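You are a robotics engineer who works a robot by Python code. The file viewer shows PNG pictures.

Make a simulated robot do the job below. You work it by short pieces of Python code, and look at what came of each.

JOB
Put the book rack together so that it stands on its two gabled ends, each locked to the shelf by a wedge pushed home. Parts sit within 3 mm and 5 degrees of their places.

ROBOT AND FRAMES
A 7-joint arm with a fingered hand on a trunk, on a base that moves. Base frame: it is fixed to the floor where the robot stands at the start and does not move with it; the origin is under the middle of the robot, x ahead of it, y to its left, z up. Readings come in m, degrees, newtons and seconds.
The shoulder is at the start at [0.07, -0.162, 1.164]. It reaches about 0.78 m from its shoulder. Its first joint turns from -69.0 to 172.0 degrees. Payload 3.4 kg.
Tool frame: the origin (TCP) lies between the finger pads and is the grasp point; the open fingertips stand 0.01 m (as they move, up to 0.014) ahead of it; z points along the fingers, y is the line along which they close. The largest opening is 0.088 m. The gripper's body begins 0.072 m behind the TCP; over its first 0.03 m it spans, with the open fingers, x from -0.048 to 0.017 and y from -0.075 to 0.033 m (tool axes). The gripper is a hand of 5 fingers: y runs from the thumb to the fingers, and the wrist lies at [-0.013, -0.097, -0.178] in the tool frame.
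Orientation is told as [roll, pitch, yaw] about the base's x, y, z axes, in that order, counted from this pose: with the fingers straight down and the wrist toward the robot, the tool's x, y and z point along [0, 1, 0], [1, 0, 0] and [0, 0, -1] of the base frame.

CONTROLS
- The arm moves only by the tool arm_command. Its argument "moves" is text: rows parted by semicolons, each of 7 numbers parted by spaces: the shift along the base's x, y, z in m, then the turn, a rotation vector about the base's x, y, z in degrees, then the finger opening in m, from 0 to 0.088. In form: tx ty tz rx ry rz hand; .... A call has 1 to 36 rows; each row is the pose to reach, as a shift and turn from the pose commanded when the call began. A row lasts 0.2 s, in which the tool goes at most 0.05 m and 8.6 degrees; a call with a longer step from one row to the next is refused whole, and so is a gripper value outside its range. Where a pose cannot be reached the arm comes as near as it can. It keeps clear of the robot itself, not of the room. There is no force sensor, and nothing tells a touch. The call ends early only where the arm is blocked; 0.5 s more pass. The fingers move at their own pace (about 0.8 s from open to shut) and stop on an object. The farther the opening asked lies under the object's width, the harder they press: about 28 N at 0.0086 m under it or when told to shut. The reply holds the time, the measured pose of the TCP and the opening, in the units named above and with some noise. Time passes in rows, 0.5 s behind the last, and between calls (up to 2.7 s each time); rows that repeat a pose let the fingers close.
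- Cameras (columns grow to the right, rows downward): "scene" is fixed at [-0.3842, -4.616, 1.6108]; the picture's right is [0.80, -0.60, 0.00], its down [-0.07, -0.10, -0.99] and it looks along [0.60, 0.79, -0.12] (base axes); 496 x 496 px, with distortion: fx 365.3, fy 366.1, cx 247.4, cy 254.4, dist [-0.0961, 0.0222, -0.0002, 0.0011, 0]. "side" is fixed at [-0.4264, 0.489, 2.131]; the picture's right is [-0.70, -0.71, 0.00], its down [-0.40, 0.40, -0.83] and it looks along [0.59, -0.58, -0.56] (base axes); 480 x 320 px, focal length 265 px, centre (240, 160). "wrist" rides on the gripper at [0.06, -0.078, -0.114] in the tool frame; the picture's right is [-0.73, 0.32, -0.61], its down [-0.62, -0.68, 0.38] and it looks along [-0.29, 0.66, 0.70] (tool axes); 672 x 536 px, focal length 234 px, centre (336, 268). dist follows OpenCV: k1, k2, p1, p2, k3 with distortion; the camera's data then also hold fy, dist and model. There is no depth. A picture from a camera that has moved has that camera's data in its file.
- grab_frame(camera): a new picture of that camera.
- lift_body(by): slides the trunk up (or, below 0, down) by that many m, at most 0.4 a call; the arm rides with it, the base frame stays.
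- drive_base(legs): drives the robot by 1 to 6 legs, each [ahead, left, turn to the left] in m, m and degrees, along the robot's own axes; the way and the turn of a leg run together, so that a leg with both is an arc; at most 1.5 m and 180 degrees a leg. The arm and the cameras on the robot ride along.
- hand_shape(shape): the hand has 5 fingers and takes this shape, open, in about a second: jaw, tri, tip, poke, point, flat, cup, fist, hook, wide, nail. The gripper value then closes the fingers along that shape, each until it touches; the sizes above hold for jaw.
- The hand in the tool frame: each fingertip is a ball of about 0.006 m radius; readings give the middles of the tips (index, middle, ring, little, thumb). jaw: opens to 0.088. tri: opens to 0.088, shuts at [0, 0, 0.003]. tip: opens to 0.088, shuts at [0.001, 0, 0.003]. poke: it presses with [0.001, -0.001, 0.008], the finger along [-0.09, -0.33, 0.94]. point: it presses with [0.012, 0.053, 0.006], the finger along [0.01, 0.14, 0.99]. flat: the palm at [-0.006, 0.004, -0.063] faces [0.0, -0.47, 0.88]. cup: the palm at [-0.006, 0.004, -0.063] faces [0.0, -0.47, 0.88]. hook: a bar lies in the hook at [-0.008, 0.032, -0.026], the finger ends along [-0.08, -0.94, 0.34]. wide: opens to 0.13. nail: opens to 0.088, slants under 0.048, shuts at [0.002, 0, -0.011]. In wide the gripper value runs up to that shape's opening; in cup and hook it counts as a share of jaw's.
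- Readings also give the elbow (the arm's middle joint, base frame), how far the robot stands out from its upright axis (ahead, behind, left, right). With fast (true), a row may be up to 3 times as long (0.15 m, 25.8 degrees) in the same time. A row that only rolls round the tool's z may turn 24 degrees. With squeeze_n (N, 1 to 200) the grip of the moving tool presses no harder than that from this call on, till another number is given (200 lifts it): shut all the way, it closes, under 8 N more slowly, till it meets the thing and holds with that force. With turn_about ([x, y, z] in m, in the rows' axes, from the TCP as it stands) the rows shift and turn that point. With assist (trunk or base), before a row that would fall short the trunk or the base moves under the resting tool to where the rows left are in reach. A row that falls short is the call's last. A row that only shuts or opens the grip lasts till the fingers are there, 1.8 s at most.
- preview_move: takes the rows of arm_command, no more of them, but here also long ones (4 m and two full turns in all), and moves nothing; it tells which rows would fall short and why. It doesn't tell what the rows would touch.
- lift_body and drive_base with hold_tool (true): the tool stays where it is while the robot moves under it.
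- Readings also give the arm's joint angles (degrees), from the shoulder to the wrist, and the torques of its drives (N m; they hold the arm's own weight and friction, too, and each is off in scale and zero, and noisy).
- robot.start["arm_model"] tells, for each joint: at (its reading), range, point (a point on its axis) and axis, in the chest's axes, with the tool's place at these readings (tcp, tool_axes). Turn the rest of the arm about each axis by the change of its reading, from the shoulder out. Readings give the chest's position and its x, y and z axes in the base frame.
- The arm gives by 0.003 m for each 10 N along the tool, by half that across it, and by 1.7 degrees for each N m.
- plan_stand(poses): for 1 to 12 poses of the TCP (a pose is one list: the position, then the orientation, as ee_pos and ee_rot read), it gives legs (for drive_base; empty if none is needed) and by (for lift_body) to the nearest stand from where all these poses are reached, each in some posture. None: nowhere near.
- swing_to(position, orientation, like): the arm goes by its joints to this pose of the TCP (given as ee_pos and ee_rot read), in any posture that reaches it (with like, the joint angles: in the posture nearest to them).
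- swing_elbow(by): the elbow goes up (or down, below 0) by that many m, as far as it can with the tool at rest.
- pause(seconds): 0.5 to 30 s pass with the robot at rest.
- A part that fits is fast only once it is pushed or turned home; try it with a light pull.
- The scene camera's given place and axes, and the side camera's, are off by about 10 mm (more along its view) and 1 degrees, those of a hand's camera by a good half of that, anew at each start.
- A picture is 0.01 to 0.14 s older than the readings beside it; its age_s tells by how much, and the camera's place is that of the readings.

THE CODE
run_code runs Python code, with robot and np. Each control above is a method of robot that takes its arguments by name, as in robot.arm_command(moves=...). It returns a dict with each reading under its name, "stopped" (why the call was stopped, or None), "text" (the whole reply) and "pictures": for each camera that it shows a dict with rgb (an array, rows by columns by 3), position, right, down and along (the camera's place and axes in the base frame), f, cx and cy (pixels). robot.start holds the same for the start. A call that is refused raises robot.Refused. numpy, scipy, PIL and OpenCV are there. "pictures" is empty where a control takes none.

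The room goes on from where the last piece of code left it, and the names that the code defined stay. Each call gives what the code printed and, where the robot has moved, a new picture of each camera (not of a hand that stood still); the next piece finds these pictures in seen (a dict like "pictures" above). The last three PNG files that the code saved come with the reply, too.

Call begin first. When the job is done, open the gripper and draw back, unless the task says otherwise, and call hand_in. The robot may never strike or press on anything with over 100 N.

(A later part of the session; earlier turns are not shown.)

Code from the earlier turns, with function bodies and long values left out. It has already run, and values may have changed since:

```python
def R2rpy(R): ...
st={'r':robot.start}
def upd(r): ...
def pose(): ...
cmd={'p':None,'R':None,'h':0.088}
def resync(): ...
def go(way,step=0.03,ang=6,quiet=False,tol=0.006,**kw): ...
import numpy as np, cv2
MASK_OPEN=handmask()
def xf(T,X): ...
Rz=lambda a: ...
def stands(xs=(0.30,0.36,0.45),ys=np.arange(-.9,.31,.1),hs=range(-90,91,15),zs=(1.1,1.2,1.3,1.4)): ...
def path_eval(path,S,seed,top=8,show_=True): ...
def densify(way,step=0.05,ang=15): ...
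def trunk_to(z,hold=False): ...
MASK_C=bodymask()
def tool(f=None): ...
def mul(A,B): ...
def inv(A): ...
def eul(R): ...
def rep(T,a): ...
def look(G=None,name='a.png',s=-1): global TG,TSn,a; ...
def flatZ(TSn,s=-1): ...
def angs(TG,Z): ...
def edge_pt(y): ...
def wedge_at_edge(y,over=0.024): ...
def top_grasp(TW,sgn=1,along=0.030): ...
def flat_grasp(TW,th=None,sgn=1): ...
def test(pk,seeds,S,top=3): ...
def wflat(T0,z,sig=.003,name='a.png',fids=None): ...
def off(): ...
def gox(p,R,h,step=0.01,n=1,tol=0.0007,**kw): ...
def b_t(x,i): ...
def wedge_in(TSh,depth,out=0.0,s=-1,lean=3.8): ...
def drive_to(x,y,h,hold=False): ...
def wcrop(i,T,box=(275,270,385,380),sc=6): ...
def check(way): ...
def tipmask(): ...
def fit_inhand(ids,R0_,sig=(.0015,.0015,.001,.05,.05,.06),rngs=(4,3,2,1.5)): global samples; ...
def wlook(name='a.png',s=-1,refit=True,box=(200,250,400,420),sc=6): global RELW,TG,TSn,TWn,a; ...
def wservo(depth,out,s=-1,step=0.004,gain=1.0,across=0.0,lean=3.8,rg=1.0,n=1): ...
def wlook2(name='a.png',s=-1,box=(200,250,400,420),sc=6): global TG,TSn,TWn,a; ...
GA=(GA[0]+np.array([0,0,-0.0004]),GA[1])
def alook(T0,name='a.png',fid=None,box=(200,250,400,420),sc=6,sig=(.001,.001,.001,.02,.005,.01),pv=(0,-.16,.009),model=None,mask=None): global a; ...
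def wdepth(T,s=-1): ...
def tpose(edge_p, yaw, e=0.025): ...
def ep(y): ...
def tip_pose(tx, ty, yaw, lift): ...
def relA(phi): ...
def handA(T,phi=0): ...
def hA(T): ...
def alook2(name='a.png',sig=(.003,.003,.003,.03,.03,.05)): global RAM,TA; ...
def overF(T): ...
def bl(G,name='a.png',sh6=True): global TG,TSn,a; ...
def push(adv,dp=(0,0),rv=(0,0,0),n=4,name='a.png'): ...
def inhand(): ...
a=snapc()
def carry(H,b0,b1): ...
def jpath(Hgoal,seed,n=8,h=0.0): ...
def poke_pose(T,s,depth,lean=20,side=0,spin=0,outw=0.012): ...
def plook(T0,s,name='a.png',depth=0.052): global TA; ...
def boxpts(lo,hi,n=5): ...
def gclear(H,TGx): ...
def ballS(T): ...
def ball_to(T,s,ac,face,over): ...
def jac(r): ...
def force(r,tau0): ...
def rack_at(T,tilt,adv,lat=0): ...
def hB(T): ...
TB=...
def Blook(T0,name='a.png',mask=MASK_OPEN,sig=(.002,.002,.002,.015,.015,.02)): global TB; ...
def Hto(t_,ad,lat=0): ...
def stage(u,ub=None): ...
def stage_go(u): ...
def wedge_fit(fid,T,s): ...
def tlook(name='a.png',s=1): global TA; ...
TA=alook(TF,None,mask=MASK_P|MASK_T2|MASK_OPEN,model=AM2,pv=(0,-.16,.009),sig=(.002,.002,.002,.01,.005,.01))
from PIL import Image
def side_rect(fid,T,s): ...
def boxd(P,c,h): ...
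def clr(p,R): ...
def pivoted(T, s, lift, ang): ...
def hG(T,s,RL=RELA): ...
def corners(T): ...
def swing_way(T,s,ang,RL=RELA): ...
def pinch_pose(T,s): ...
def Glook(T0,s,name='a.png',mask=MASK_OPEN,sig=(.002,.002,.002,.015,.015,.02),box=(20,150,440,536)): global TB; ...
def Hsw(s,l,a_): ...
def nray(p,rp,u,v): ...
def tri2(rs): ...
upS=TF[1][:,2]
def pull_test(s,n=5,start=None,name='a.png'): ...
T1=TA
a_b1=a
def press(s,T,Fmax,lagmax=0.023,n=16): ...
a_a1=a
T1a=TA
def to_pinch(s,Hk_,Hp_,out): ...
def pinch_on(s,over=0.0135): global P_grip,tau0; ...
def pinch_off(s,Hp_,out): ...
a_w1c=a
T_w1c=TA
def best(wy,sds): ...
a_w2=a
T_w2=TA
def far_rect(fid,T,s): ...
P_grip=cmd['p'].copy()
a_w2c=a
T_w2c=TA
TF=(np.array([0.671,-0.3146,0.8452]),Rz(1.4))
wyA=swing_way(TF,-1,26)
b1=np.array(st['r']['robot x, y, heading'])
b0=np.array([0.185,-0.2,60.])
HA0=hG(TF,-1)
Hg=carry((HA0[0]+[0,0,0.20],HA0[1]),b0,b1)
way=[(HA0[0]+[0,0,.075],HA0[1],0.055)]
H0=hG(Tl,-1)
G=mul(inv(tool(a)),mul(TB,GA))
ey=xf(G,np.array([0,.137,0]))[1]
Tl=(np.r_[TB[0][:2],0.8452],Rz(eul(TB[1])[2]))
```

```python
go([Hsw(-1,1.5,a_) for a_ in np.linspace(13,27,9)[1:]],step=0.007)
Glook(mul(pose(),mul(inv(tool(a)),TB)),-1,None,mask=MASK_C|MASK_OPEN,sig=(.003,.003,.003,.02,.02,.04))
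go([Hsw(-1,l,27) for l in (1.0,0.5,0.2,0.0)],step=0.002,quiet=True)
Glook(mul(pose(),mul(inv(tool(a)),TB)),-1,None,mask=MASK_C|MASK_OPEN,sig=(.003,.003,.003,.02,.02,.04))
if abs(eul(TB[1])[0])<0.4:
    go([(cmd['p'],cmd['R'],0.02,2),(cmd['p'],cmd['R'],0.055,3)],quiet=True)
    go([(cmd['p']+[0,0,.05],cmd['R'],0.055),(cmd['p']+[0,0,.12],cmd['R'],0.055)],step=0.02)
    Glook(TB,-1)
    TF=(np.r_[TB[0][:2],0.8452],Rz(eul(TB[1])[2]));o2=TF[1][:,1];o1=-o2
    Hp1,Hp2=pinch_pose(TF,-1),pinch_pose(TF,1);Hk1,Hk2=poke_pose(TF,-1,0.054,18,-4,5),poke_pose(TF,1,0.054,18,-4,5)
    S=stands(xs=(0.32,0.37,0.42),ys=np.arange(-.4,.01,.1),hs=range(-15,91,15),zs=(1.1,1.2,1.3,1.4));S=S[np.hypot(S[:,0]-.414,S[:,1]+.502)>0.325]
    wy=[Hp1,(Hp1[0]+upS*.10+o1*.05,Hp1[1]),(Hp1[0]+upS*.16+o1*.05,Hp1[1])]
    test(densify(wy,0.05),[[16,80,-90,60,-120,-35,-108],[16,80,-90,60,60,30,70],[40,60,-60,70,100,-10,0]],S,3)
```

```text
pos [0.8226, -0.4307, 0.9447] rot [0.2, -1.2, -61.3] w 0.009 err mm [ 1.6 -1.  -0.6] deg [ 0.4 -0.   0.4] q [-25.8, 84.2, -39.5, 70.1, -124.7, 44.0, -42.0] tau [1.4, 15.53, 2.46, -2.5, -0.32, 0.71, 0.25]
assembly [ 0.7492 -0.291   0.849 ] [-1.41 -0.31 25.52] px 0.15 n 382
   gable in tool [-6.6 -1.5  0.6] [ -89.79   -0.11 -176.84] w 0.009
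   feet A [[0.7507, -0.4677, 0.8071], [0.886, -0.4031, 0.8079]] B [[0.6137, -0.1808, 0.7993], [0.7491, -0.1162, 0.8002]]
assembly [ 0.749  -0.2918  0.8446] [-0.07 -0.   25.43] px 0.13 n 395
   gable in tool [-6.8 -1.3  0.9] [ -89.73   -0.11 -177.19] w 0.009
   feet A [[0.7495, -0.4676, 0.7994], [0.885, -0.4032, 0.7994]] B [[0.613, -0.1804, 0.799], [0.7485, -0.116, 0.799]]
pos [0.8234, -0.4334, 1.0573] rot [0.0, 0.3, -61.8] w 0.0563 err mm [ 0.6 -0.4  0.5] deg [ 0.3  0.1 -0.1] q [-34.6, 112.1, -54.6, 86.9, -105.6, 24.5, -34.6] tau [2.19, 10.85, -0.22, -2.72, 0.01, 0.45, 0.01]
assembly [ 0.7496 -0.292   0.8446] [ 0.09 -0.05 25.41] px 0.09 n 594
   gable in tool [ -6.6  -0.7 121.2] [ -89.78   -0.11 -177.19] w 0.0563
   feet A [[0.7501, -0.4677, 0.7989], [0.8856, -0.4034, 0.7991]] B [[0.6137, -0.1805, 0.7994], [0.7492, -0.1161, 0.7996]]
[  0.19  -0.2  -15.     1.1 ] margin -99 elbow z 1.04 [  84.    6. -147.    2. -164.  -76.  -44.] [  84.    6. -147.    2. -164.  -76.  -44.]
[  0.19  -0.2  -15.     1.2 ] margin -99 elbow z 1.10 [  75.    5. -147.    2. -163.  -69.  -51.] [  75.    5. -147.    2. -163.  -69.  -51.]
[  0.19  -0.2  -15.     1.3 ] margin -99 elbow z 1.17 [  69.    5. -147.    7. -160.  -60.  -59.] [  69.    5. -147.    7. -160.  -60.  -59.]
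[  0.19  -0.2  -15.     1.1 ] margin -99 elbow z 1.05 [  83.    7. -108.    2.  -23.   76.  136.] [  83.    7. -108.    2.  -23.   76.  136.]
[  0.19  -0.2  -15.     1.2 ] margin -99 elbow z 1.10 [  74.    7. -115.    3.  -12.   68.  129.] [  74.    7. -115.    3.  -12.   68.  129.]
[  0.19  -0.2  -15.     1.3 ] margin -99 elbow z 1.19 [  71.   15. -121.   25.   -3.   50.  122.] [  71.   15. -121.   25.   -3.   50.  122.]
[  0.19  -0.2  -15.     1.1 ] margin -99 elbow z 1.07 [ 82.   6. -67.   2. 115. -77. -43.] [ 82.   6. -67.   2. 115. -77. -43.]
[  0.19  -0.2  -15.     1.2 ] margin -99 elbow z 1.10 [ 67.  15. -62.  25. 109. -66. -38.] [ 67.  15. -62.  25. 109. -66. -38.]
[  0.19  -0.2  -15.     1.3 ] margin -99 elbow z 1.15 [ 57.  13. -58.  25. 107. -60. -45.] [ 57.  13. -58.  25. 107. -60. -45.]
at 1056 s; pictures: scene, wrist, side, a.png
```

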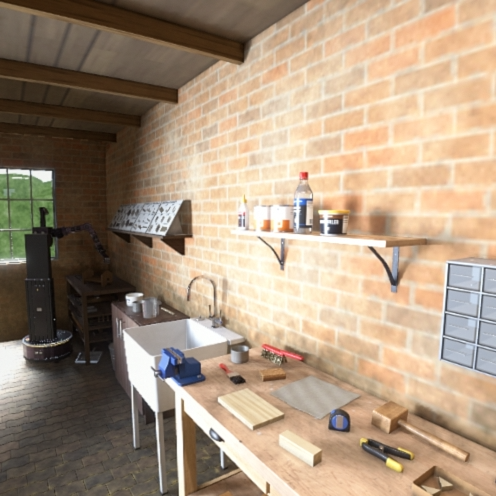

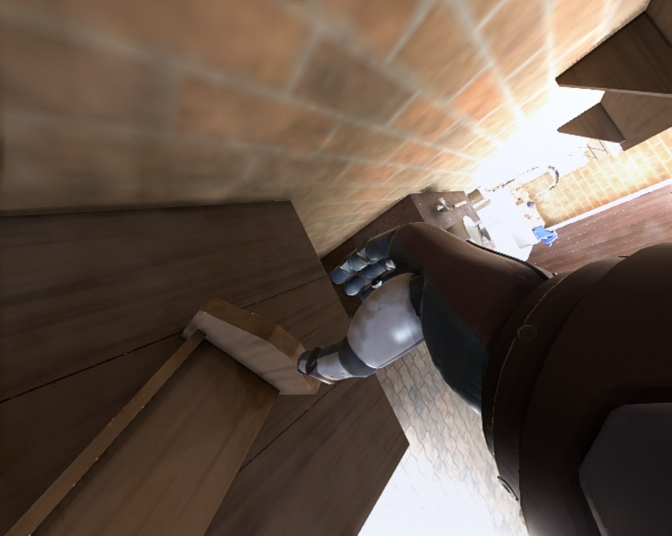

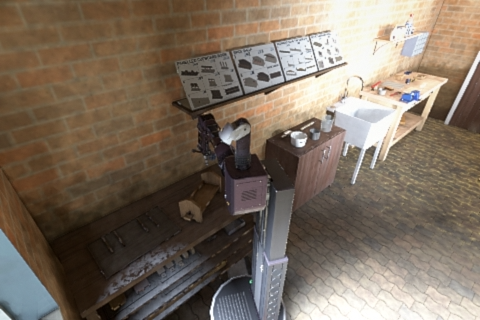

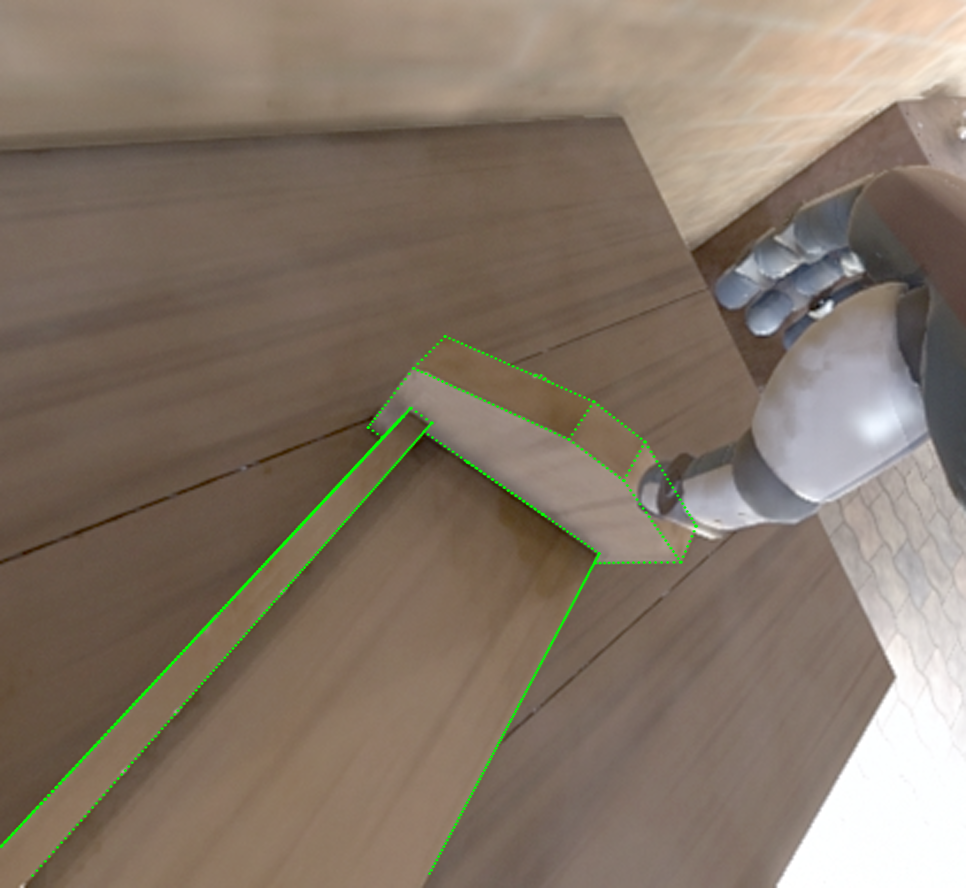

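```python
trunk_to(1.45)
r=upd(robot.hand_shape(shape='tip'));resync();go([(cmd['p']+[0,0,0.02],cmd['R'],0.032,3)],quiet=True)
drive_to(0.21,0.19,60)
b1=np.array(st['r']['robot x, y, heading']);b0=np.array([0.21,0.19,75.])
Hg=carry((Hp2[0]+upS*.34+o2*.05,Hp2[1]),b0,b1);print(Hg[0],R2rpy(Hg[1]))
way=jpath(Hg,[-23,115,-102,105,-38,22,-1],n=8,h=0.032);check(way)
wy=[(Hp2[0]+upS*.11+o2*.05,Hp2[1]),Hp2,(Hp2[0]+upS*.10+o2*.05,Hp2[1]),(Hk2[0]+upS*.12+o2*.045,Hk2[1]),(Hk2[0]+upS*.06+o2*.025,Hk2[1]),(Hk2[0]-upS*.02,Hk2[1])]
sc,Qs=path_eval(densify(wy,0.05,10),np.array([[0.21,y,h,z] for y in (.14,.19,.24) for h in (75,85) for z in (1.15,1.22,1.28)]),[-23,115,-102,105,-38,22,-1],5)
```

```text
t 1056.9 pos [0.8239, -0.4333, 1.1034] rot [-0.1, 0.3, -61.9] w 0.0563 stopped None 
  q [-34.4, 112.6, -55.1, 87.3, -105.3, 24.3, -34.6] tau [3.14, 11.75, -0.68, -2.43, -0.11, 0.28, 0.06] elbow [0.6509, -0.3118, 1.5162] base [0.1886, -0.2021, 59.9]
t 1062.2 pos [0.8475, -0.0397, 1.1251] rot [0.0, 0.0, -61.6] w 0.0309 stopped None 
  q [-32.8, 116.3, -58.3, 89.9, -103.7, 22.4, -34.7] tau [2.66, 10.96, -0.69, -2.55, -0.07, 0.3, 0.06] elbow [0.6723, 0.0893, 1.534] base [0.2098, 0.193, 59.8]
[ 0.5634 -0.187   1.22  ] [  30.      0.   -169.79]
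goal q [-23. 123. -99. 113. -39.  26.  -1.] [0.]
[[0.812, -0.065, 1.132], [0.78, -0.091, 1.139], [0.747, -0.114, 1.148], [0.712, -0.136, 1.159], [0.676, -0.155, 1.173], [0.639, -0.17, 1.188], [0.601, -0.181, 1.204], [0.563, -0.187, 1.22]]
[ 0.21  0.19 59.8   1.45] margin 23 elbow z 1.53 [ -12.  111.  -65.   88. -105.   33.  -45.] [ -14.  124. -102.  113.  -49.   29.    8.]
[[ -12.  111.  -65.   88. -105.   33.  -45.]
 [ -10.  113.  -72.   93. -102.   34.  -34.]
 [  -9.  115.  -77.   96.  -96.   35.  -27.]
 [  -8.  117.  -82.   99.  -90.   35.  -20.]
 [  -9.  118.  -86.  102.  -83.   35.  -13.]
 [  -9.  120.  -90.  104.  -76.   34.   -6.]
 [ -10.  122.  -94.  107.  -68.   33.   -0.]
 [ -12.  123.  -98.  110.  -60.   31.    5.]
 [ -13.  124. -100.  112.  -55.   30.    7.]
 [ -14.  124. -102.  113.  -49.   29.    8.]]
every row is in reach
[ 0.21  0.14 85.    1.15] margin 14 elbow z 1.15 [ -23.  129. -112.  116.  -15.   30.  -26.] [ -25.   94. -108.   71.   -6.   67.  -27.]
[ 0.21  0.19 75.    1.15] margin 14 elbow z 1.17 [ -23.  133. -104.  115.  -27.   29.  -18.] [-25.  98. -97.  69. -21.  67. -20.]
[ 0.21  0.24 75.    1.15] margin 13 elbow z 1.13 [ -20.  127. -114.  108.  -19.   27.  -31.] [ -26.   91. -108.   58.   -9.   68.  -31.]
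[ 0.21  0.19 85.    1.15] margin 12 elbow z 1.11 [ -17.  123. -123.  110.   -7.   28.  -39.] [ -33.   86. -113.   61.    6.   69.  -38.]
[ 0.21  0.14 85.    1.22] margin 12 elbow z 1.16 [ -20.  120. -107.  114.  -27.   25.   -9.] [ -24.   83. -105.   58.   -7.   69.  -21.]
at 1062 s; pictures: scene, wrist, side
```

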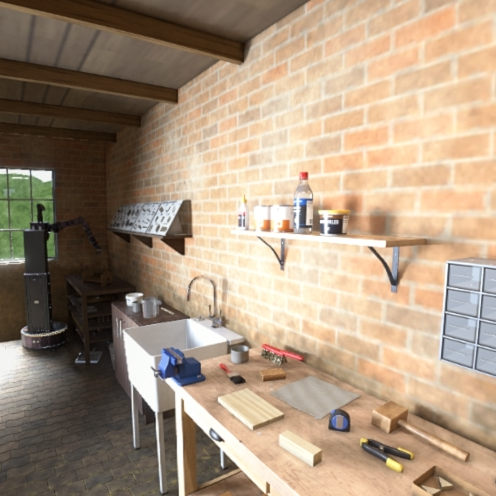

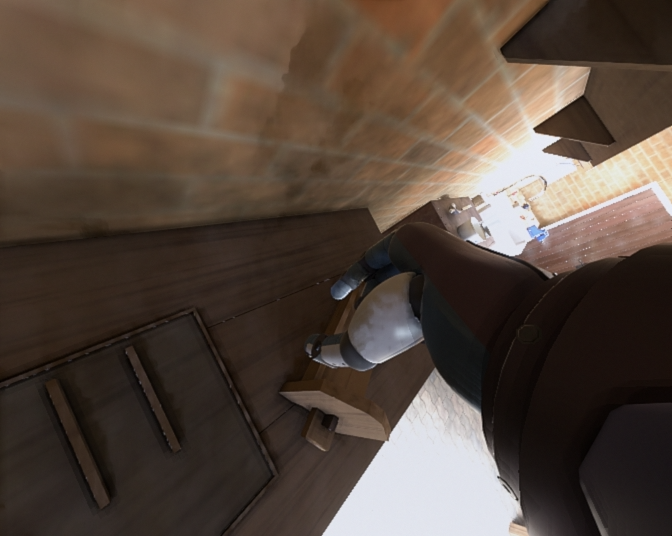

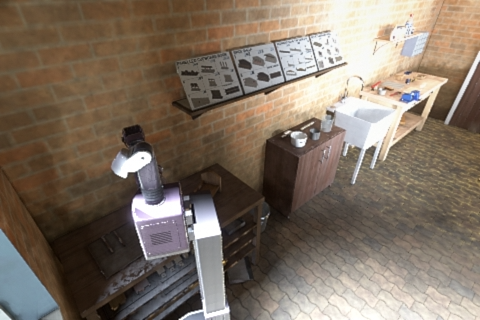

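```python
go(way,step=0.04,ang=7)
drive_to(0.21,0.19,76);trunk_to(1.23)
way=[(Hp2[0]+upS*.08+o2*.04,Hp2[1],0.032),(Hp2[0]+upS*.022+o2*.014,Hp2[1],0.032)]
check(way+[(Hp2[0],Hp2[1],0.032)])
go(way,step=0.02)
tlook('b.png',s=1);a_w2d=a;T_w2d=TA
Image.fromarray(np.hstack([far_rect(a_w1c,T_w1c,-1),far_rect(a_w2,T_w2,1),far_rect(a_w2c,T_w2c,1),far_rect(a_w2d,T_w2d,1)])).save('a.png')
```

```text
pos [0.562, -0.1868, 1.22] rot [30.2, 0.1, -170.1] w 0.0309 err mm [-1.4  0.2  0. ] deg [-0.2 -0.1 -0.3] q [-18.6, 124.0, -101.1, 114.7, -45.3, 26.0, 4.9] tau [-0.39, 10.38, -2.66, -1.41, -0.13, 0.49, 0.0]
t 1068.5 pos [0.6549, -0.0775, 1.2192] rot [30.0, -0.1, -153.7] w 0.0309 stopped None 
  q [-18.6, 124.0, -101.0, 114.6, -45.4, 26.0, 4.8] tau [-0.45, 10.86, -2.97, -0.9, -0.12, 0.33, 0.04] elbow [0.6592, 0.1962, 1.5922] base [0.2099, 0.1898, 76.1]
t 1071.6 pos [0.6545, -0.078, 1.0034] rot [29.9, 0.0, -153.7] w 0.0309 stopped None 
  q [-18.6, 123.7, -101.0, 114.4, -45.4, 26.0, 4.9] tau [-1.2, 10.47, -2.58, -1.27, -0.16, 0.35, 0.09] elbow [0.658, 0.1919, 1.375] base [0.2099, 0.1898, 76.1]
[ 0.21  0.19 76.1   1.23] margin 24 elbow z 1.25 [ -19.  123. -101.  113.  -43.   27.    2.] [ -17.   98. -102.   89.  -38.   26.    3.]
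[[ -19.  123. -101.  113.  -43.   27.    2.]
 [ -20.  114. -100.  107.  -43.   25.    6.]
 [ -19.  108. -100.  102.  -43.   25.    7.]
 [ -18.  103. -101.   95.  -42.   25.    6.]
 [ -17.   98. -102.   89.  -38.   26.    3.]]
every row is in reach
pos [0.6684, -0.1142, 0.9003] rot [30.0, 0.1, -154.8] w 0.0309 err mm [ 2.1  2.3 -1.7] deg [ 0.  -0.1 -0.2] q [-18.6, 103.2, -100.4, 96.5, -42.8, 24.5, 7.2] tau [-1.98, 11.48, -3.1, -0.82, -0.18, 0.44, 0.05]
assembly [ 0.749  -0.2929  0.845 ] [-0.02 -0.14 25.39] px 0.23 n 526
   tips (across, from face, over tenon) [[-19.1, 26.2, 35.3], [25.8, 26.5, 34.6]] w 0.0309 feet z [0.7996 0.7995] lag [ 2.1  2.3 -1.7]
at 1074 s; pictures: scene, wrist, side, b.png, a.png
```

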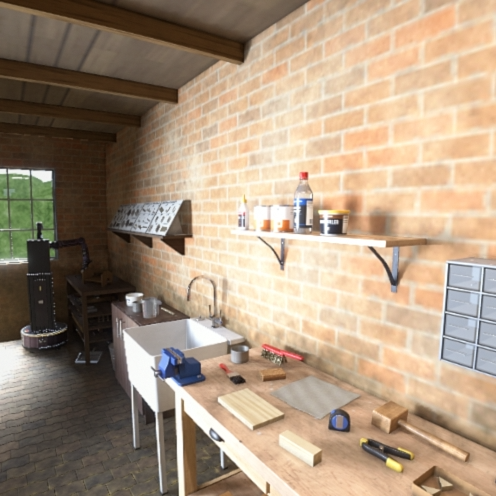

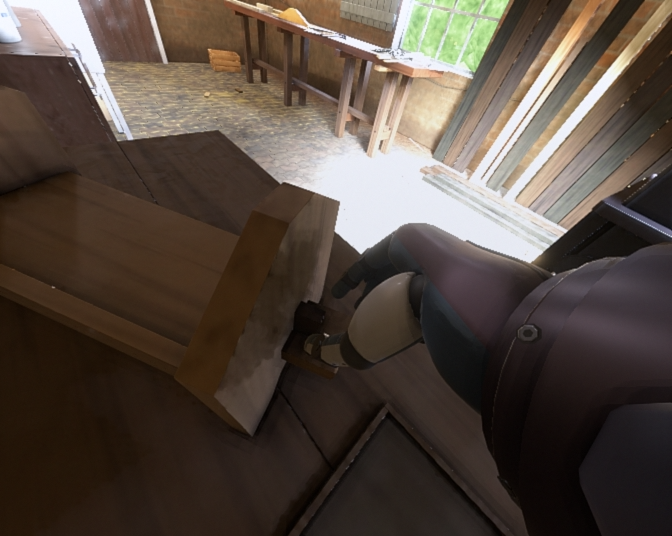

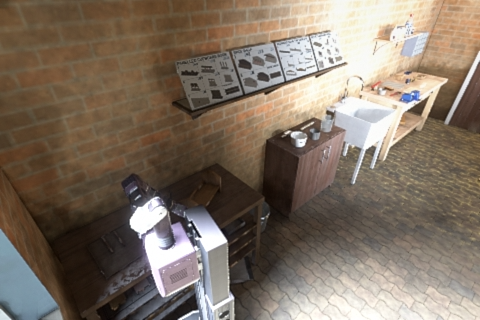

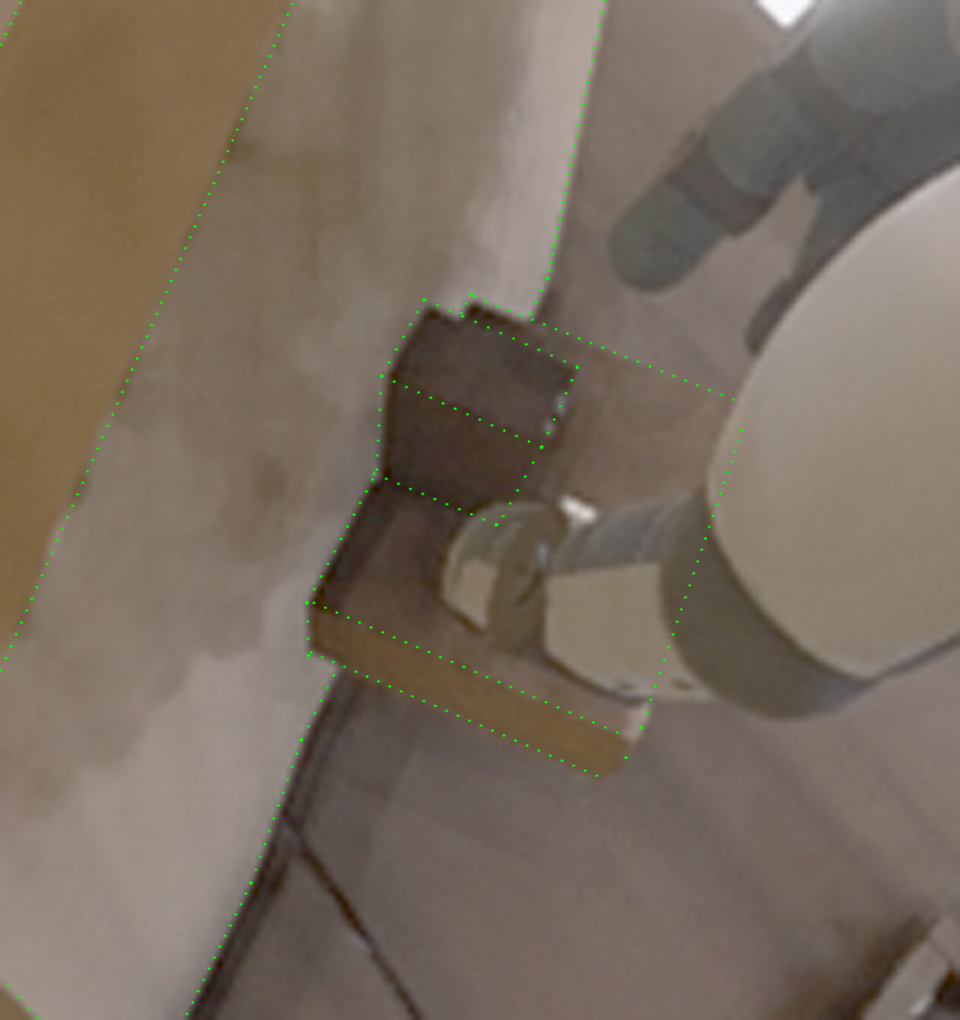

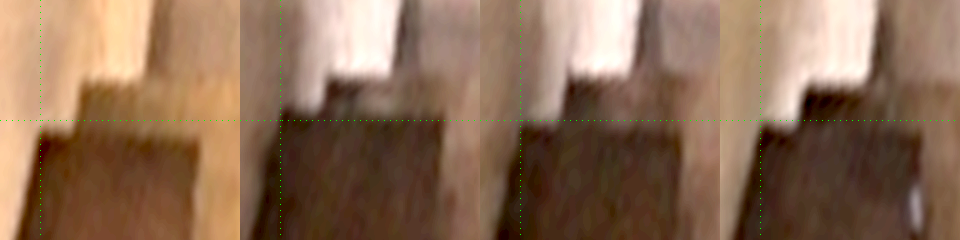

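```python
pinch_on(1)
go([(cmd['p'],cmd['R'],0.0,3)],squeeze_n=16,quiet=True);tlook(None,s=1);tau0=np.array(st['r']['joint torques'])
fr=[(a,TA)]
for k in range(3):
    go([(cmd['p']+upS*0.0022,cmd['R'],0.0,2)],step=0.003,quiet=True);tlook(None,s=1);fr.append((a,TA));print('   F',np.round(force(st['r'],tau0),1))
Image.fromarray(np.hstack([far_rect(f_,T_,1) for f_,T_ in fr])).save('a.png')
```

```text
assembly [ 0.7489 -0.2927  0.8458] [-0.16 -0.22 25.5 ] px 0.27 n 503
   tips (across, from face, over tenon) [[-23.2, 10.9, 13.4], [21.7, 11.0, 12.5]] w 0.0309 feet z [0.8009 0.8   ] lag [ 0.3  0.9 -1. ]
assembly [ 0.7487 -0.2926  0.8456] [-0.03 -0.16 25.45] px 0.29 n 517
   tips (across, from face, over tenon) [[-9.4, 9.5, 14.0], [9.5, 11.1, 12.9]] w 0.0068 feet z [0.8003 0.8001] lag [ 0.6  0.9 -1. ]
assembly [ 0.7488 -0.2925  0.8457] [-0.05 -0.19 25.49] px 0.29 n 510
   tips (across, from face, over tenon) [[-9.9, 9.3, 13.8], [9.2, 9.4, 13.7]] w 0.0064 feet z [0.8004 0.8001] lag [ 0.5  1.3 -1.2]
assembly [ 0.7487 -0.2926  0.8456] [ 0.   -0.14 25.48] px 0.29 n 502
   tips (across, from face, over tenon) [[-10.0, 9.4, 14.0], [9.1, 9.6, 14.0]] w 0.0063 feet z [0.8002 0.8002] lag [ 0.3  1.3 -3.1]
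   F [ 0.3 -0.6 -3.1]
assembly [ 0.7487 -0.293   0.8473] [ 0.35 -0.23 25.64] px 0.29 n 501
   tips (across, from face, over tenon) [[-9.8, 9.7, 14.5], [9.4, 9.8, 14.4]] w 0.0063 feet z [0.801  0.8029] lag [-0.4 -0.2 -1.3]
   F [-0.6 -1.1 -3.6]
assembly [ 0.7488 -0.2953  0.8483] [ 0.71 -0.15 25.65] px 0.30 n 498
   tips (across, from face, over tenon) [[-9.7, 9.8, 14.3], [8.0, 10.2, 14.6]] w 0.006 feet z [0.801  0.8049] lag [ 0.1 -1.6 -1.9]
   F [-0.2 -0.8 -4. ]
at 1081 s; pictures: scene, wrist, side, a.png
```

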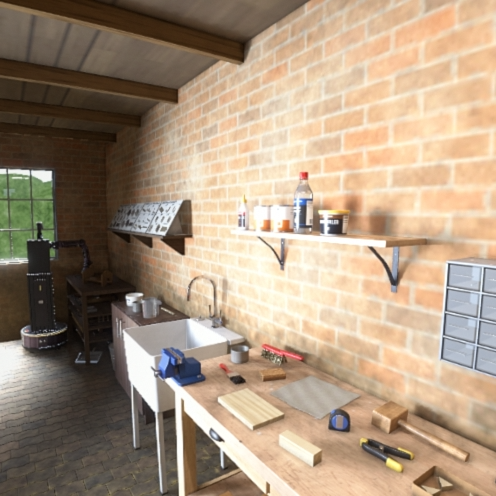

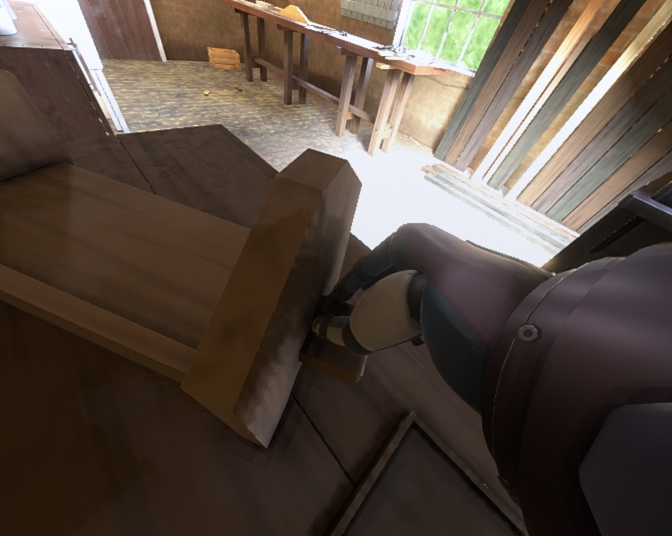

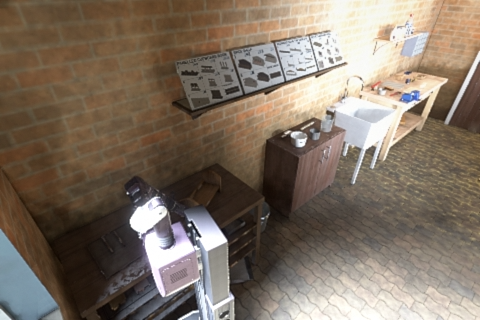

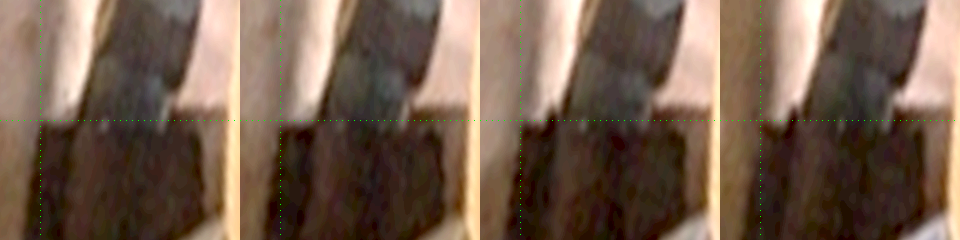

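```python
go([(P_grip+upS*0.0005,cmd['R'],0.0,2)],step=0.0015,quiet=True);tlook(None,s=1)
TF=(np.r_[TA[0][:2],0.8452],Rz(eul(TA[1])[2]));o2=TF[1][:,1];o1=-o2
Hp1,Hp2=pinch_pose(TF,-1),pinch_pose(TF,1);Hk1,Hk2=poke_pose(TF,-1,0.054,18,-4,5),poke_pose(TF,1,0.054,18,-1,5)
go([(cmd['p'],cmd['R'],0.032,4)],squeeze_n=200,quiet=True)
go([(Hp2[0]+upS*.022+o2*.014,Hp2[1],0.032)],step=0.006,quiet=True)
go([(Hp2[0]+upS*.08+o2*.05,Hp2[1],0.032),(Hp2[0]+upS*.12+o2*.085,Hp2[1],0.032)],step=0.02,quiet=True)
r=upd(robot.hand_shape(shape='poke'));resync();cmd['h']=0.0;upd(robot.pause(seconds=1))
way=[(Hk2[0]+upS*0.11+o2*0.05,Hk2[1],0.0),(Hk2[0]+upS*0.06+o2*0.025,Hk2[1],0.0)]
check(way+[(Hk2[0]+upS*0.008,Hk2[1],0.0),(Hk2[0]-upS*0.02,Hk2[1],0.0)])
```

```text
assembly [ 0.7483 -0.2928  0.8449] [-0.05 -0.15 25.57] px 0.30 n 514
   tips (across, from face, over tenon) [[-9.6, 9.5, 14.0], [8.4, 10.9, 14.8]] w 0.0061 feet z [0.7997 0.7994] lag [-0.4  0.2 -2.2]
[ 0.21  0.19 76.1   1.23] margin 16 elbow z 1.19 [-20. 126. -96. 119. -49.  26.  12.] [ -19.   86. -100.   59.  -20.   65.  -17.]
[[ -20.  126.  -96.  119.  -49.   26.   12.]
 [ -13.  121. -100.  106.  -38.   45.   -1.]
 [ -15.  114. -102.   91.  -28.   61.  -13.]
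 [ -18.  108. -101.   86.  -25.   60.  -15.]
 [ -19.  103. -100.   80.  -23.   60.  -16.]
 [ -20.   97. -100.   73.  -21.   61.  -17.]
 [ -20.   91. -101.   65.  -19.   63.  -18.]
 [ -19.   86. -100.   59.  -20.   65.  -17.]]
every row is in reach
at 1090 s; pictures: scene, wrist, side
```

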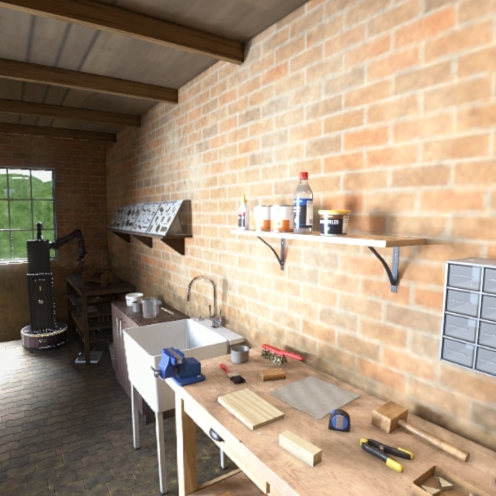

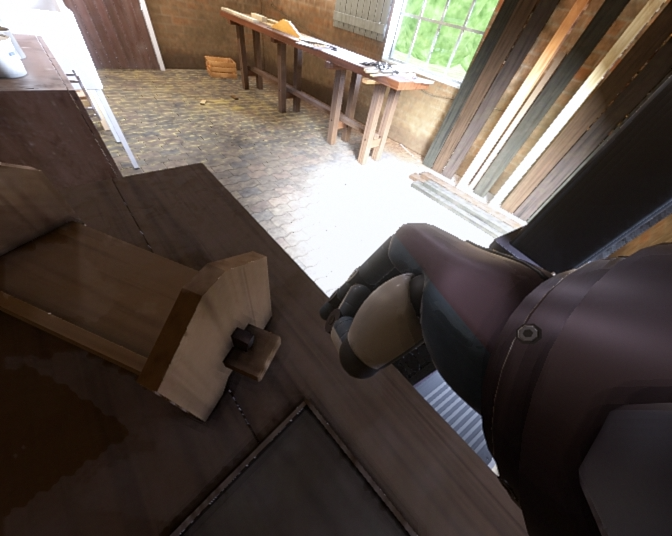

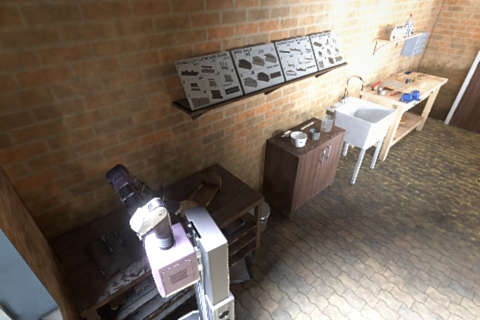

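```python
go(way,step=0.02,ang=5)
plook(TF,1,None);T2=TA;a_b2=a
p1=ball_to(T2,1,0,0.020,0.050);p2=ball_to(T2,1,0,0.0125,0.039)
go([(p1,cmd['R'],0.0),(p2,cmd['R'],0.0)],step=0.008);plook(T2,1,None)
go([(ball_to(TA,1,0,0.0115,0.033),cmd['R'],0.0)],step=0.003,quiet=True);plook(T2,1,None)
tau0=np.array(st['r']['joint torques']);P_c=cmd['p'].copy()
```

```text
pos [0.6587, -0.1053, 0.9499] rot [24.3, -17.1, -167.0] w 0.0001 err mm [-1.3 -0.  -2.1] deg [ 0.  -0.   0.3] q [-7.9, 104.5, -107.8, 82.5, -28.3, 59.7, -12.1] tau [-2.54, 13.69, -2.45, -1.46, -0.4, 0.39, 0.08]
assembly [ 0.7474 -0.292   0.8444] [ 0.08 -0.2  25.46] px 0.23 n 576
   ball: across -2.0 | from gable face 36.5 | over tenon 86.11 | tip in tool [0.0021, 0.0011, 0.0037] | lag up -2.1 tau [-2.54, 13.69, -2.45, -1.46, -0.4, 0.39, 0.08]
pos [0.6716, -0.1248, 0.9045] rot [24.2, -17.1, -167.0] w 0.0001 err mm [-0.6  1.1 -0.3] deg [ 0.1 -0.   0.3] q [-8.0, 93.3, -111.6, 68.4, -21.4, 61.6, -16.7] tau [-2.93, 12.89, -3.09, -1.72, -0.32, 0.52, -0.01]
assembly [ 0.7483 -0.2925  0.8452] [ 0.04 -0.24 25.49] px 0.15 n 522
   ball: across 0.9 | from gable face 13.3 | over tenon 38.79 | tip in tool [0.0021, 0.0011, 0.0037] | lag up -0.3 tau [-2.93, 12.89, -3.09, -1.72, -0.32, 0.52, -0.01]
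assembly [ 0.749  -0.2931  0.846 ] [-0.22 -0.31 25.78] px 0.21 n 737
   ball: across -0.4 | from gable face 11.3 | over tenon 33.69 | tip in tool [0.0021, 0.0011, 0.0037] | lag up -1.1 tau [-2.37, 13.37, -2.73, -1.32, -0.47, 0.37, 0.09]
at 1095 s; pictures: scene, wrist, side
```

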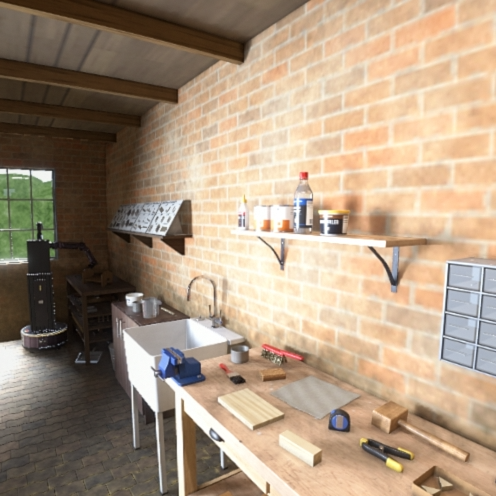

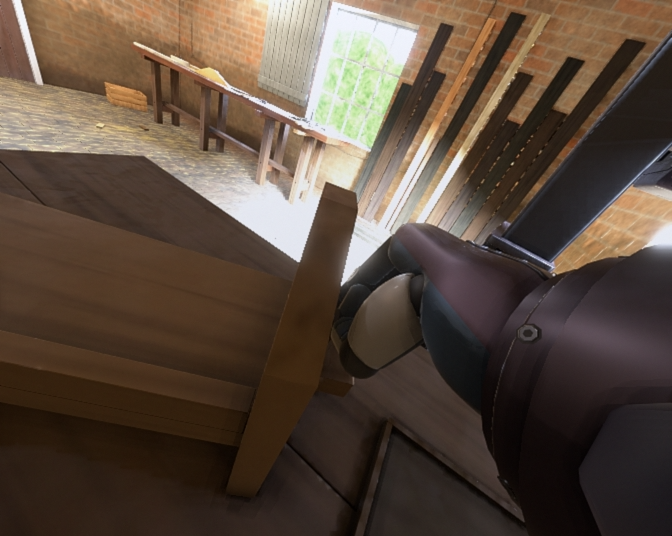

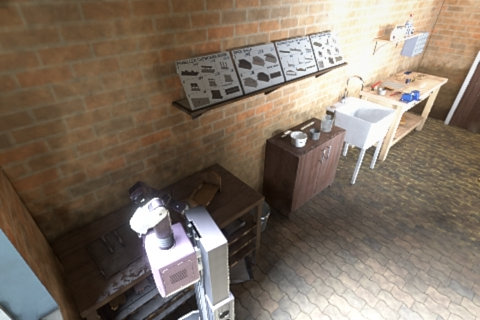

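```python
press(1,T2,30,lagmax=0.018)
go([(P_c+upS*0.006,cmd['R'],0.0)],step=0.005,tol=0.012,quiet=True)
go([(Hk2[0]+upS*0.035+o2*0.012,Hk2[1],0.0),(Hk2[0]+upS*0.06+o2*0.025,Hk2[1],0.0)],step=0.012)
plook(TF,1,None);a_a2=a;T2a_=TA
im=np.vstack([np.hstack([side_rect(a_b1,T1,-1),side_rect(a_a1,T1a,-1)]),np.hstack([side_rect(a_b2,T2,1),side_rect(a_a2,T2a_,1)])])
Image.fromarray(im).save('a.png')
```

```text
assembly [ 0.7482 -0.2932  0.8451] [ 0.03 -0.23 25.36] px 0.12 n 743
   ball: across -0.8 | from gable face 10.4 | over tenon 31.23 | tip in tool [0.0021, 0.0011, 0.0037] | lag up -1.3 tau [-3.13, 13.32, -2.86, -1.72, -0.36, 0.48, 0.05]
   F [ 0.  -0.3 -0.5] rot [24.3, -17.1, -167.1]
assembly [ 0.7491 -0.2926  0.8451] [-0.01 -0.24 25.54] px 0.12 n 552
   ball: across -0.6 | from gable face 11.3 | over tenon 29.41 | tip in tool [0.0021, 0.0011, 0.0037] | lag up -1.3 tau [-2.6, 13.21, -2.8, -1.89, -0.35, 0.48, 0.05]
   F [-0.2 -0.7 -0.5] rot [24.1, -17.2, -167.0]
assembly [ 0.7487 -0.2934  0.846 ] [ 0.06 -0.3  25.64] px 0.11 n 739
   ball: across -0.8 | from gable face 10.8 | over tenon 28.17 | tip in tool [0.0021, 0.0011, 0.0037] | lag up 1.1 tau [-2.51, 12.33, -2.34, -1.7, -0.17, 0.18, 0.03]
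   F [0.  0.2 2.1] rot [24.2, -17.2, -166.9]
assembly [ 0.7486 -0.2937  0.846 ] [-0.01 -0.28 25.51] px 0.12 n 544
   ball: across -0.9 | from gable face 11.0 | over tenon 28.18 | tip in tool [0.0021, 0.0011, 0.0037] | lag up 3.1 tau [-0.28, 11.6, -0.45, -1.05, 0.46, -0.13, -0.12]
   F [-0.5 -2.8  5.4] rot [24.4, -17.2, -167.0]
assembly [ 0.7482 -0.2928  0.8452] [-0.1  -0.33 25.56] px 0.13 n 555
   ball: across -0.6 | from gable face 11.3 | over tenon 28.20 | tip in tool [0.0017, 0.0016, 0.0036] | lag up 4.1 tau [-0.15, 9.75, 0.1, -1.81, 0.84, -0.74, -0.21]
   F [-1.  -1.1 10. ] rot [24.6, -17.1, -167.0]
assembly [ 0.7479 -0.2928  0.845 ] [-0.04 -0.28 25.48] px 0.12 n 539
   ball: across -0.1 | from gable face 10.6 | over tenon 28.71 | tip in tool [0.0024, 0.001, 0.0029] | lag up 5.8 tau [0.72, 8.53, 0.93, -1.5, 0.96, -1.33, -0.17]
   F [-1.2  0.6 14.2] rot [24.7, -17.3, -167.1]
assembly [ 0.7493 -0.293   0.8453] [-0.05 -0.26 25.54] px 0.13 n 528
   ball: across 0.1 | from gable face 10.9 | over tenon 28.39 | tip in tool [0.0022, 0.0001, 0.0023] | lag up 7.5 tau [1.94, 7.54, 2.14, -1.79, 1.56, -1.77, -0.3]
   F [-2.1 -0.7 17.7] rot [24.9, -17.4, -167.1]
assembly [ 0.7493 -0.293   0.845 ] [ 0.03 -0.23 25.52] px 0.12 n 526
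   ball: across 0.2 | from gable face 10.8 | over tenon 28.34 | tip in tool [0.0022, 0.0001, 0.0023] | lag up 9.4 tau [2.44, 6.72, 2.76, -1.72, 1.66, -2.05, -0.3]
   F [-2.2 -0.1 19.9] rot [24.8, -17.5, -167.1]
assembly [ 0.7487 -0.293   0.8453] [ 0.12 -0.22 25.48] px 0.12 n 520
   ball: across 0.8 | from gable face 10.9 | over tenon 27.74 | tip in tool [0.002, -0.0014, 0.0023] | lag up 11.9 tau [4.71, 6.25, 4.32, -1.07, 2.28, -2.54, -0.45]
   F [-3.1 -2.4 23.6] rot [24.9, -17.7, -167.3]
assembly [ 0.7493 -0.293   0.846 ] [-0.06 -0.24 25.61] px 0.11 n 517
   ball: across 0.7 | from gable face 11.0 | over tenon 27.69 | tip in tool [0.002, -0.0014, 0.0023] | lag up 13.9 tau [5.58, 4.44, 5.55, -1.72, 2.61, -2.97, -0.51]
   F [-3.6 -2.2 27.5] rot [25.3, -17.6, -167.2]
assembly [ 0.749  -0.2928  0.8451] [-0.   -0.24 25.52] px 0.13 n 519
   ball: across 0.8 | from gable face 10.9 | over tenon 27.66 | tip in tool [0.002, -0.0014, 0.0023] | lag up 15.9 tau [5.52, 2.24, 5.87, -1.34, 3.14, -3.61, -0.66]
   F [-2.7  0.2 33.4] rot [25.3, -17.7, -167.2]
pos [0.6599, -0.1047, 0.951] rot [24.3, -17.0, -167.0] w 0.0001 err mm [-0.1  0.6 -1. ] deg [ 0.1 -0.1  0.3] q [-9.2, 104.6, -106.9, 82.6, -27.9, 59.5, -12.3] tau [-2.5, 13.19, -2.82, -1.72, -0.23, 0.46, 0.0]
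assembly [ 0.7482 -0.2926  0.8447] [ 0.07 -0.18 25.42] px 0.22 n 577
   ball: across -0.7 | from gable face 37.1 | over tenon 87.66 | tip in tool [0.0025, 0.0009, 0.0022] | lag up -1.0 tau [-2.5, 13.19, -2.82, -1.72, -0.23, 0.46, 0.0]
at 1105 s; pictures: scene, wrist, side, a.png
```

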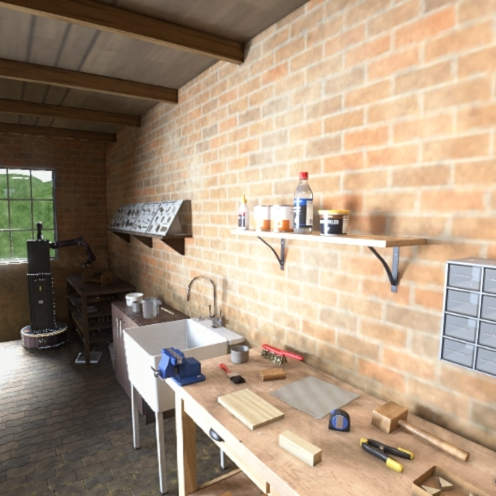

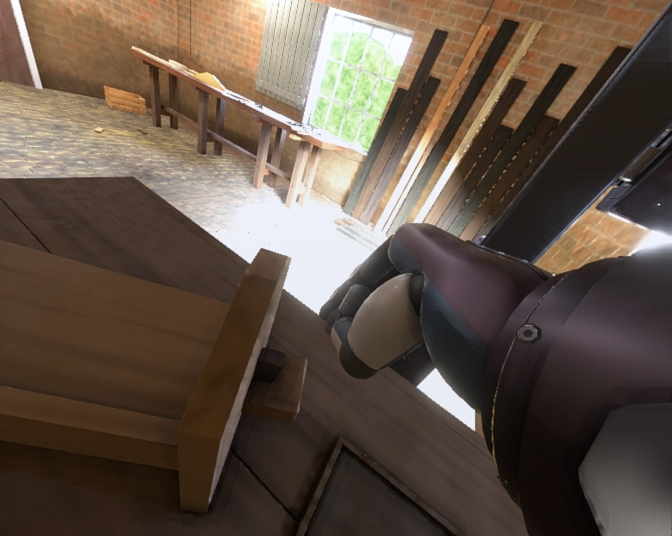

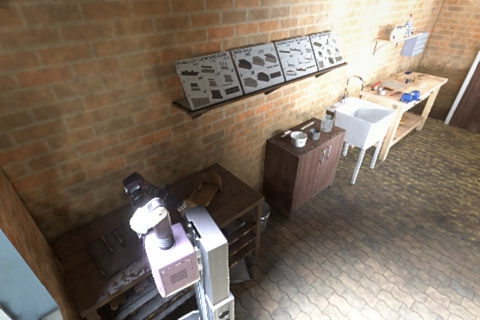

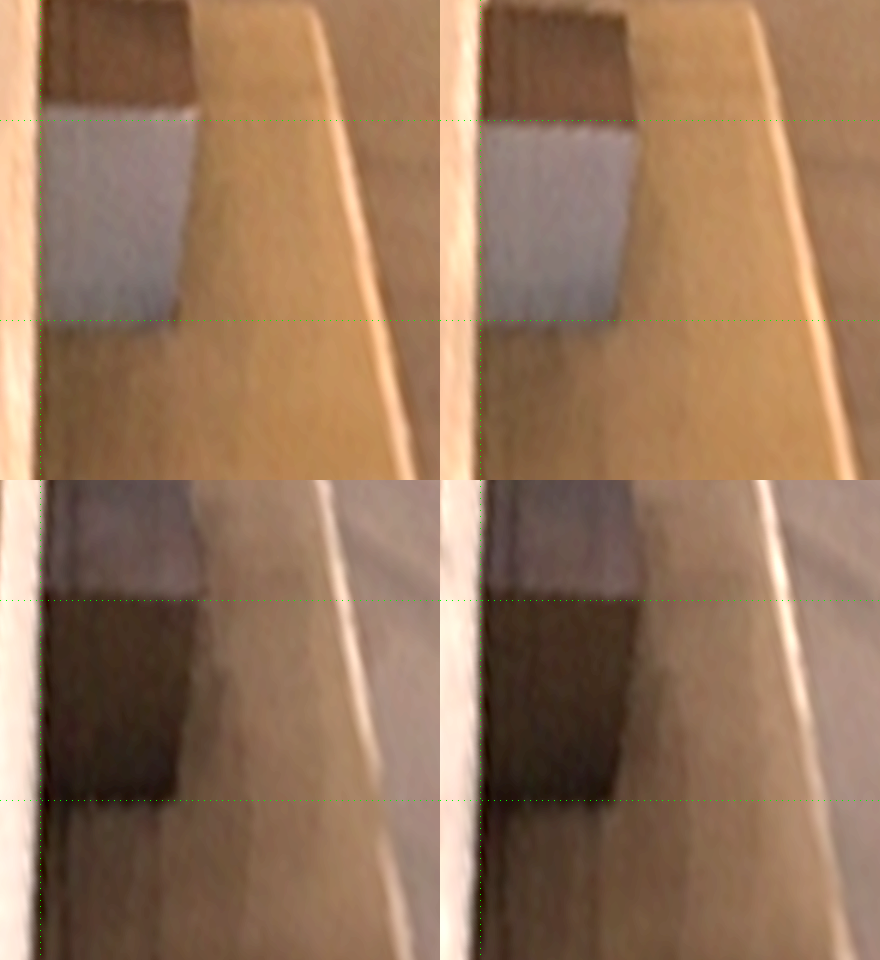

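```python
go([(Hk2[0]+upS*0.12+o2*0.05,Hk2[1],0.0)],step=0.02,quiet=True)
trunk_to(1.45)
r=upd(robot.hand_shape(shape='tip'));resync();go([(cmd['p'],cmd['R'],0.032,3)],quiet=True)
TF=(np.array([0.7487,-0.2929,0.8452]),Rz(25.5));o2=TF[1][:,1];o1=-o2
Hp1=pinch_pose(TF,-1);Hk1=poke_pose(TF,-1,0.054,18,-4,5)
wy=[(Hp1[0]+upS*.16+o1*.06,Hp1[1]),(Hp1[0]+upS*.08+o1*.04,Hp1[1]),Hp1]
S=np.array([[x,y,h,z] for x in (.14,.17) for y in (-.74,-.80) for h in (45,60,75,90) for z in (1.15,1.22,1.3)])
for sd in ([41,76,-64,63,95,-20,38],[20,90,-70,60,90,20,40],[20,90,-70,60,-90,-20,-140],[10,90,-70,60,-85,20,-140],[-26,105,-38,53,29,30,142]):
    sc,Qs=path_eval(densify(wy,0.05,10),S,sd,3)
print(st['r']['joint angles'])
```

```text
t 1109.7 pos [0.6497, -0.0842, 1.2301] rot [24.3, -17.0, -166.9] w 0.0001 stopped None 
  q [-8.6, 116.8, -104.8, 94.0, -32.7, 61.0, -10.0] tau [-2.16, 13.03, -2.54, -1.46, -0.34, 0.49, 0.02] elbow [0.6671, 0.1574, 1.5615] base [0.2099, 0.1898, 76.1]
[ 0.17 -0.8  75.    1.22] margin 47 elbow z 1.15 [ 48.  94. -59.  76.  97. -34.  41.] [ 40.  75. -66.  63.  87. -17.  49.]
[ 0.17 -0.74 75.    1.22] margin 44 elbow z 1.18 [ 49. 103. -69.  80. 114. -27.  29.] [ 42.  84. -80.  71. 103.  -7.  40.]
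[ 0.17 -0.74 75.    1.15] margin 41 elbow z 1.15 [ 49. 106. -57.  80. 110. -39.  33.] [ 40.  92. -69.  80.  91. -16.  51.]
[ 0.17 -0.8  75.    1.22] margin 48 elbow z 1.13 [ 31.  95. -44.  76. 100. -32.  40.] [ 30.  73. -50.  63.  82. -21.  47.]
[ 0.17 -0.74 90.    1.3 ] margin 38 elbow z 1.23 [ 11. 109. -88.  73.  68.  29. 103.] [ 14.  82. -86.  53.  77.  23.  89.]
[ 0.17 -0.8  75.    1.15] margin 36 elbow z 1.10 [ 32.  96. -32.  76.  97. -45.  41.] [ 28.  80. -41.  72.  78. -29.  54.]
[ 0.17 -0.74 90.    1.3 ] margin 38 elbow z 1.23 [   7.  109.  -86.   73. -109.  -30.  -78.] [  11.   82.  -82.   53. -104.  -22.  -91.]
[ 0.17 -0.8  75.    1.15] margin 33 elbow z 1.10 [  32.   96.  -32.   76.  -83.   45. -139.] [  29.   80.  -42.   72. -102.   29. -126.]
[ 0.17 -0.8  60.    1.22] margin 33 elbow z 1.12 [  62.   68.  -56.   70. -102.   48. -137.] [  57.   54.  -73.   54. -100.   25. -135.]
[ 0.17 -0.8  60.    1.22] margin 32 elbow z 1.12 [  62.   68.  -55.   70. -102.   49. -137.] [  57.   54.  -72.   54. -101.   25. -136.]
[ 0.17 -0.8  75.    1.15] margin 32 elbow z 1.09 [  19.  100.  -25.   76.  -77.   41. -140.] [  21.   78.  -31.   72. -105.   32. -128.]
[ 0.17 -0.8  75.    1.22] margin 32 elbow z 1.13 [  27.   95.  -41.   76.  -79.   32. -140.] [  29.   72.  -48.   63.  -99.   21. -133.]
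[ 0.17 -0.74 90.    1.3 ] margin 38 elbow z 1.23 [ 19. 109. -92.  73.  62.  26. 106.] [ 19.  82. -92.  53.  79.  24.  89.]
[ 0.14 -0.74 90.    1.22] margin 32 elbow z 1.21 [  8. 115. -84.  66.  49.  35. 127.] [ 15.  93. -83.  58.  57.  21. 109.]
[ 0.17 -0.8  90.    1.3 ] margin 30 elbow z 1.21 [ 10. 106. -75.  70.  51.  18. 117.] [ 20.  76. -78.  45.  47.  14. 111.]
[-8.6, 116.9, -104.8, 94.1, -32.7, 61.0, -10.0]
at 1112 s; pictures: scene, wrist, side
```

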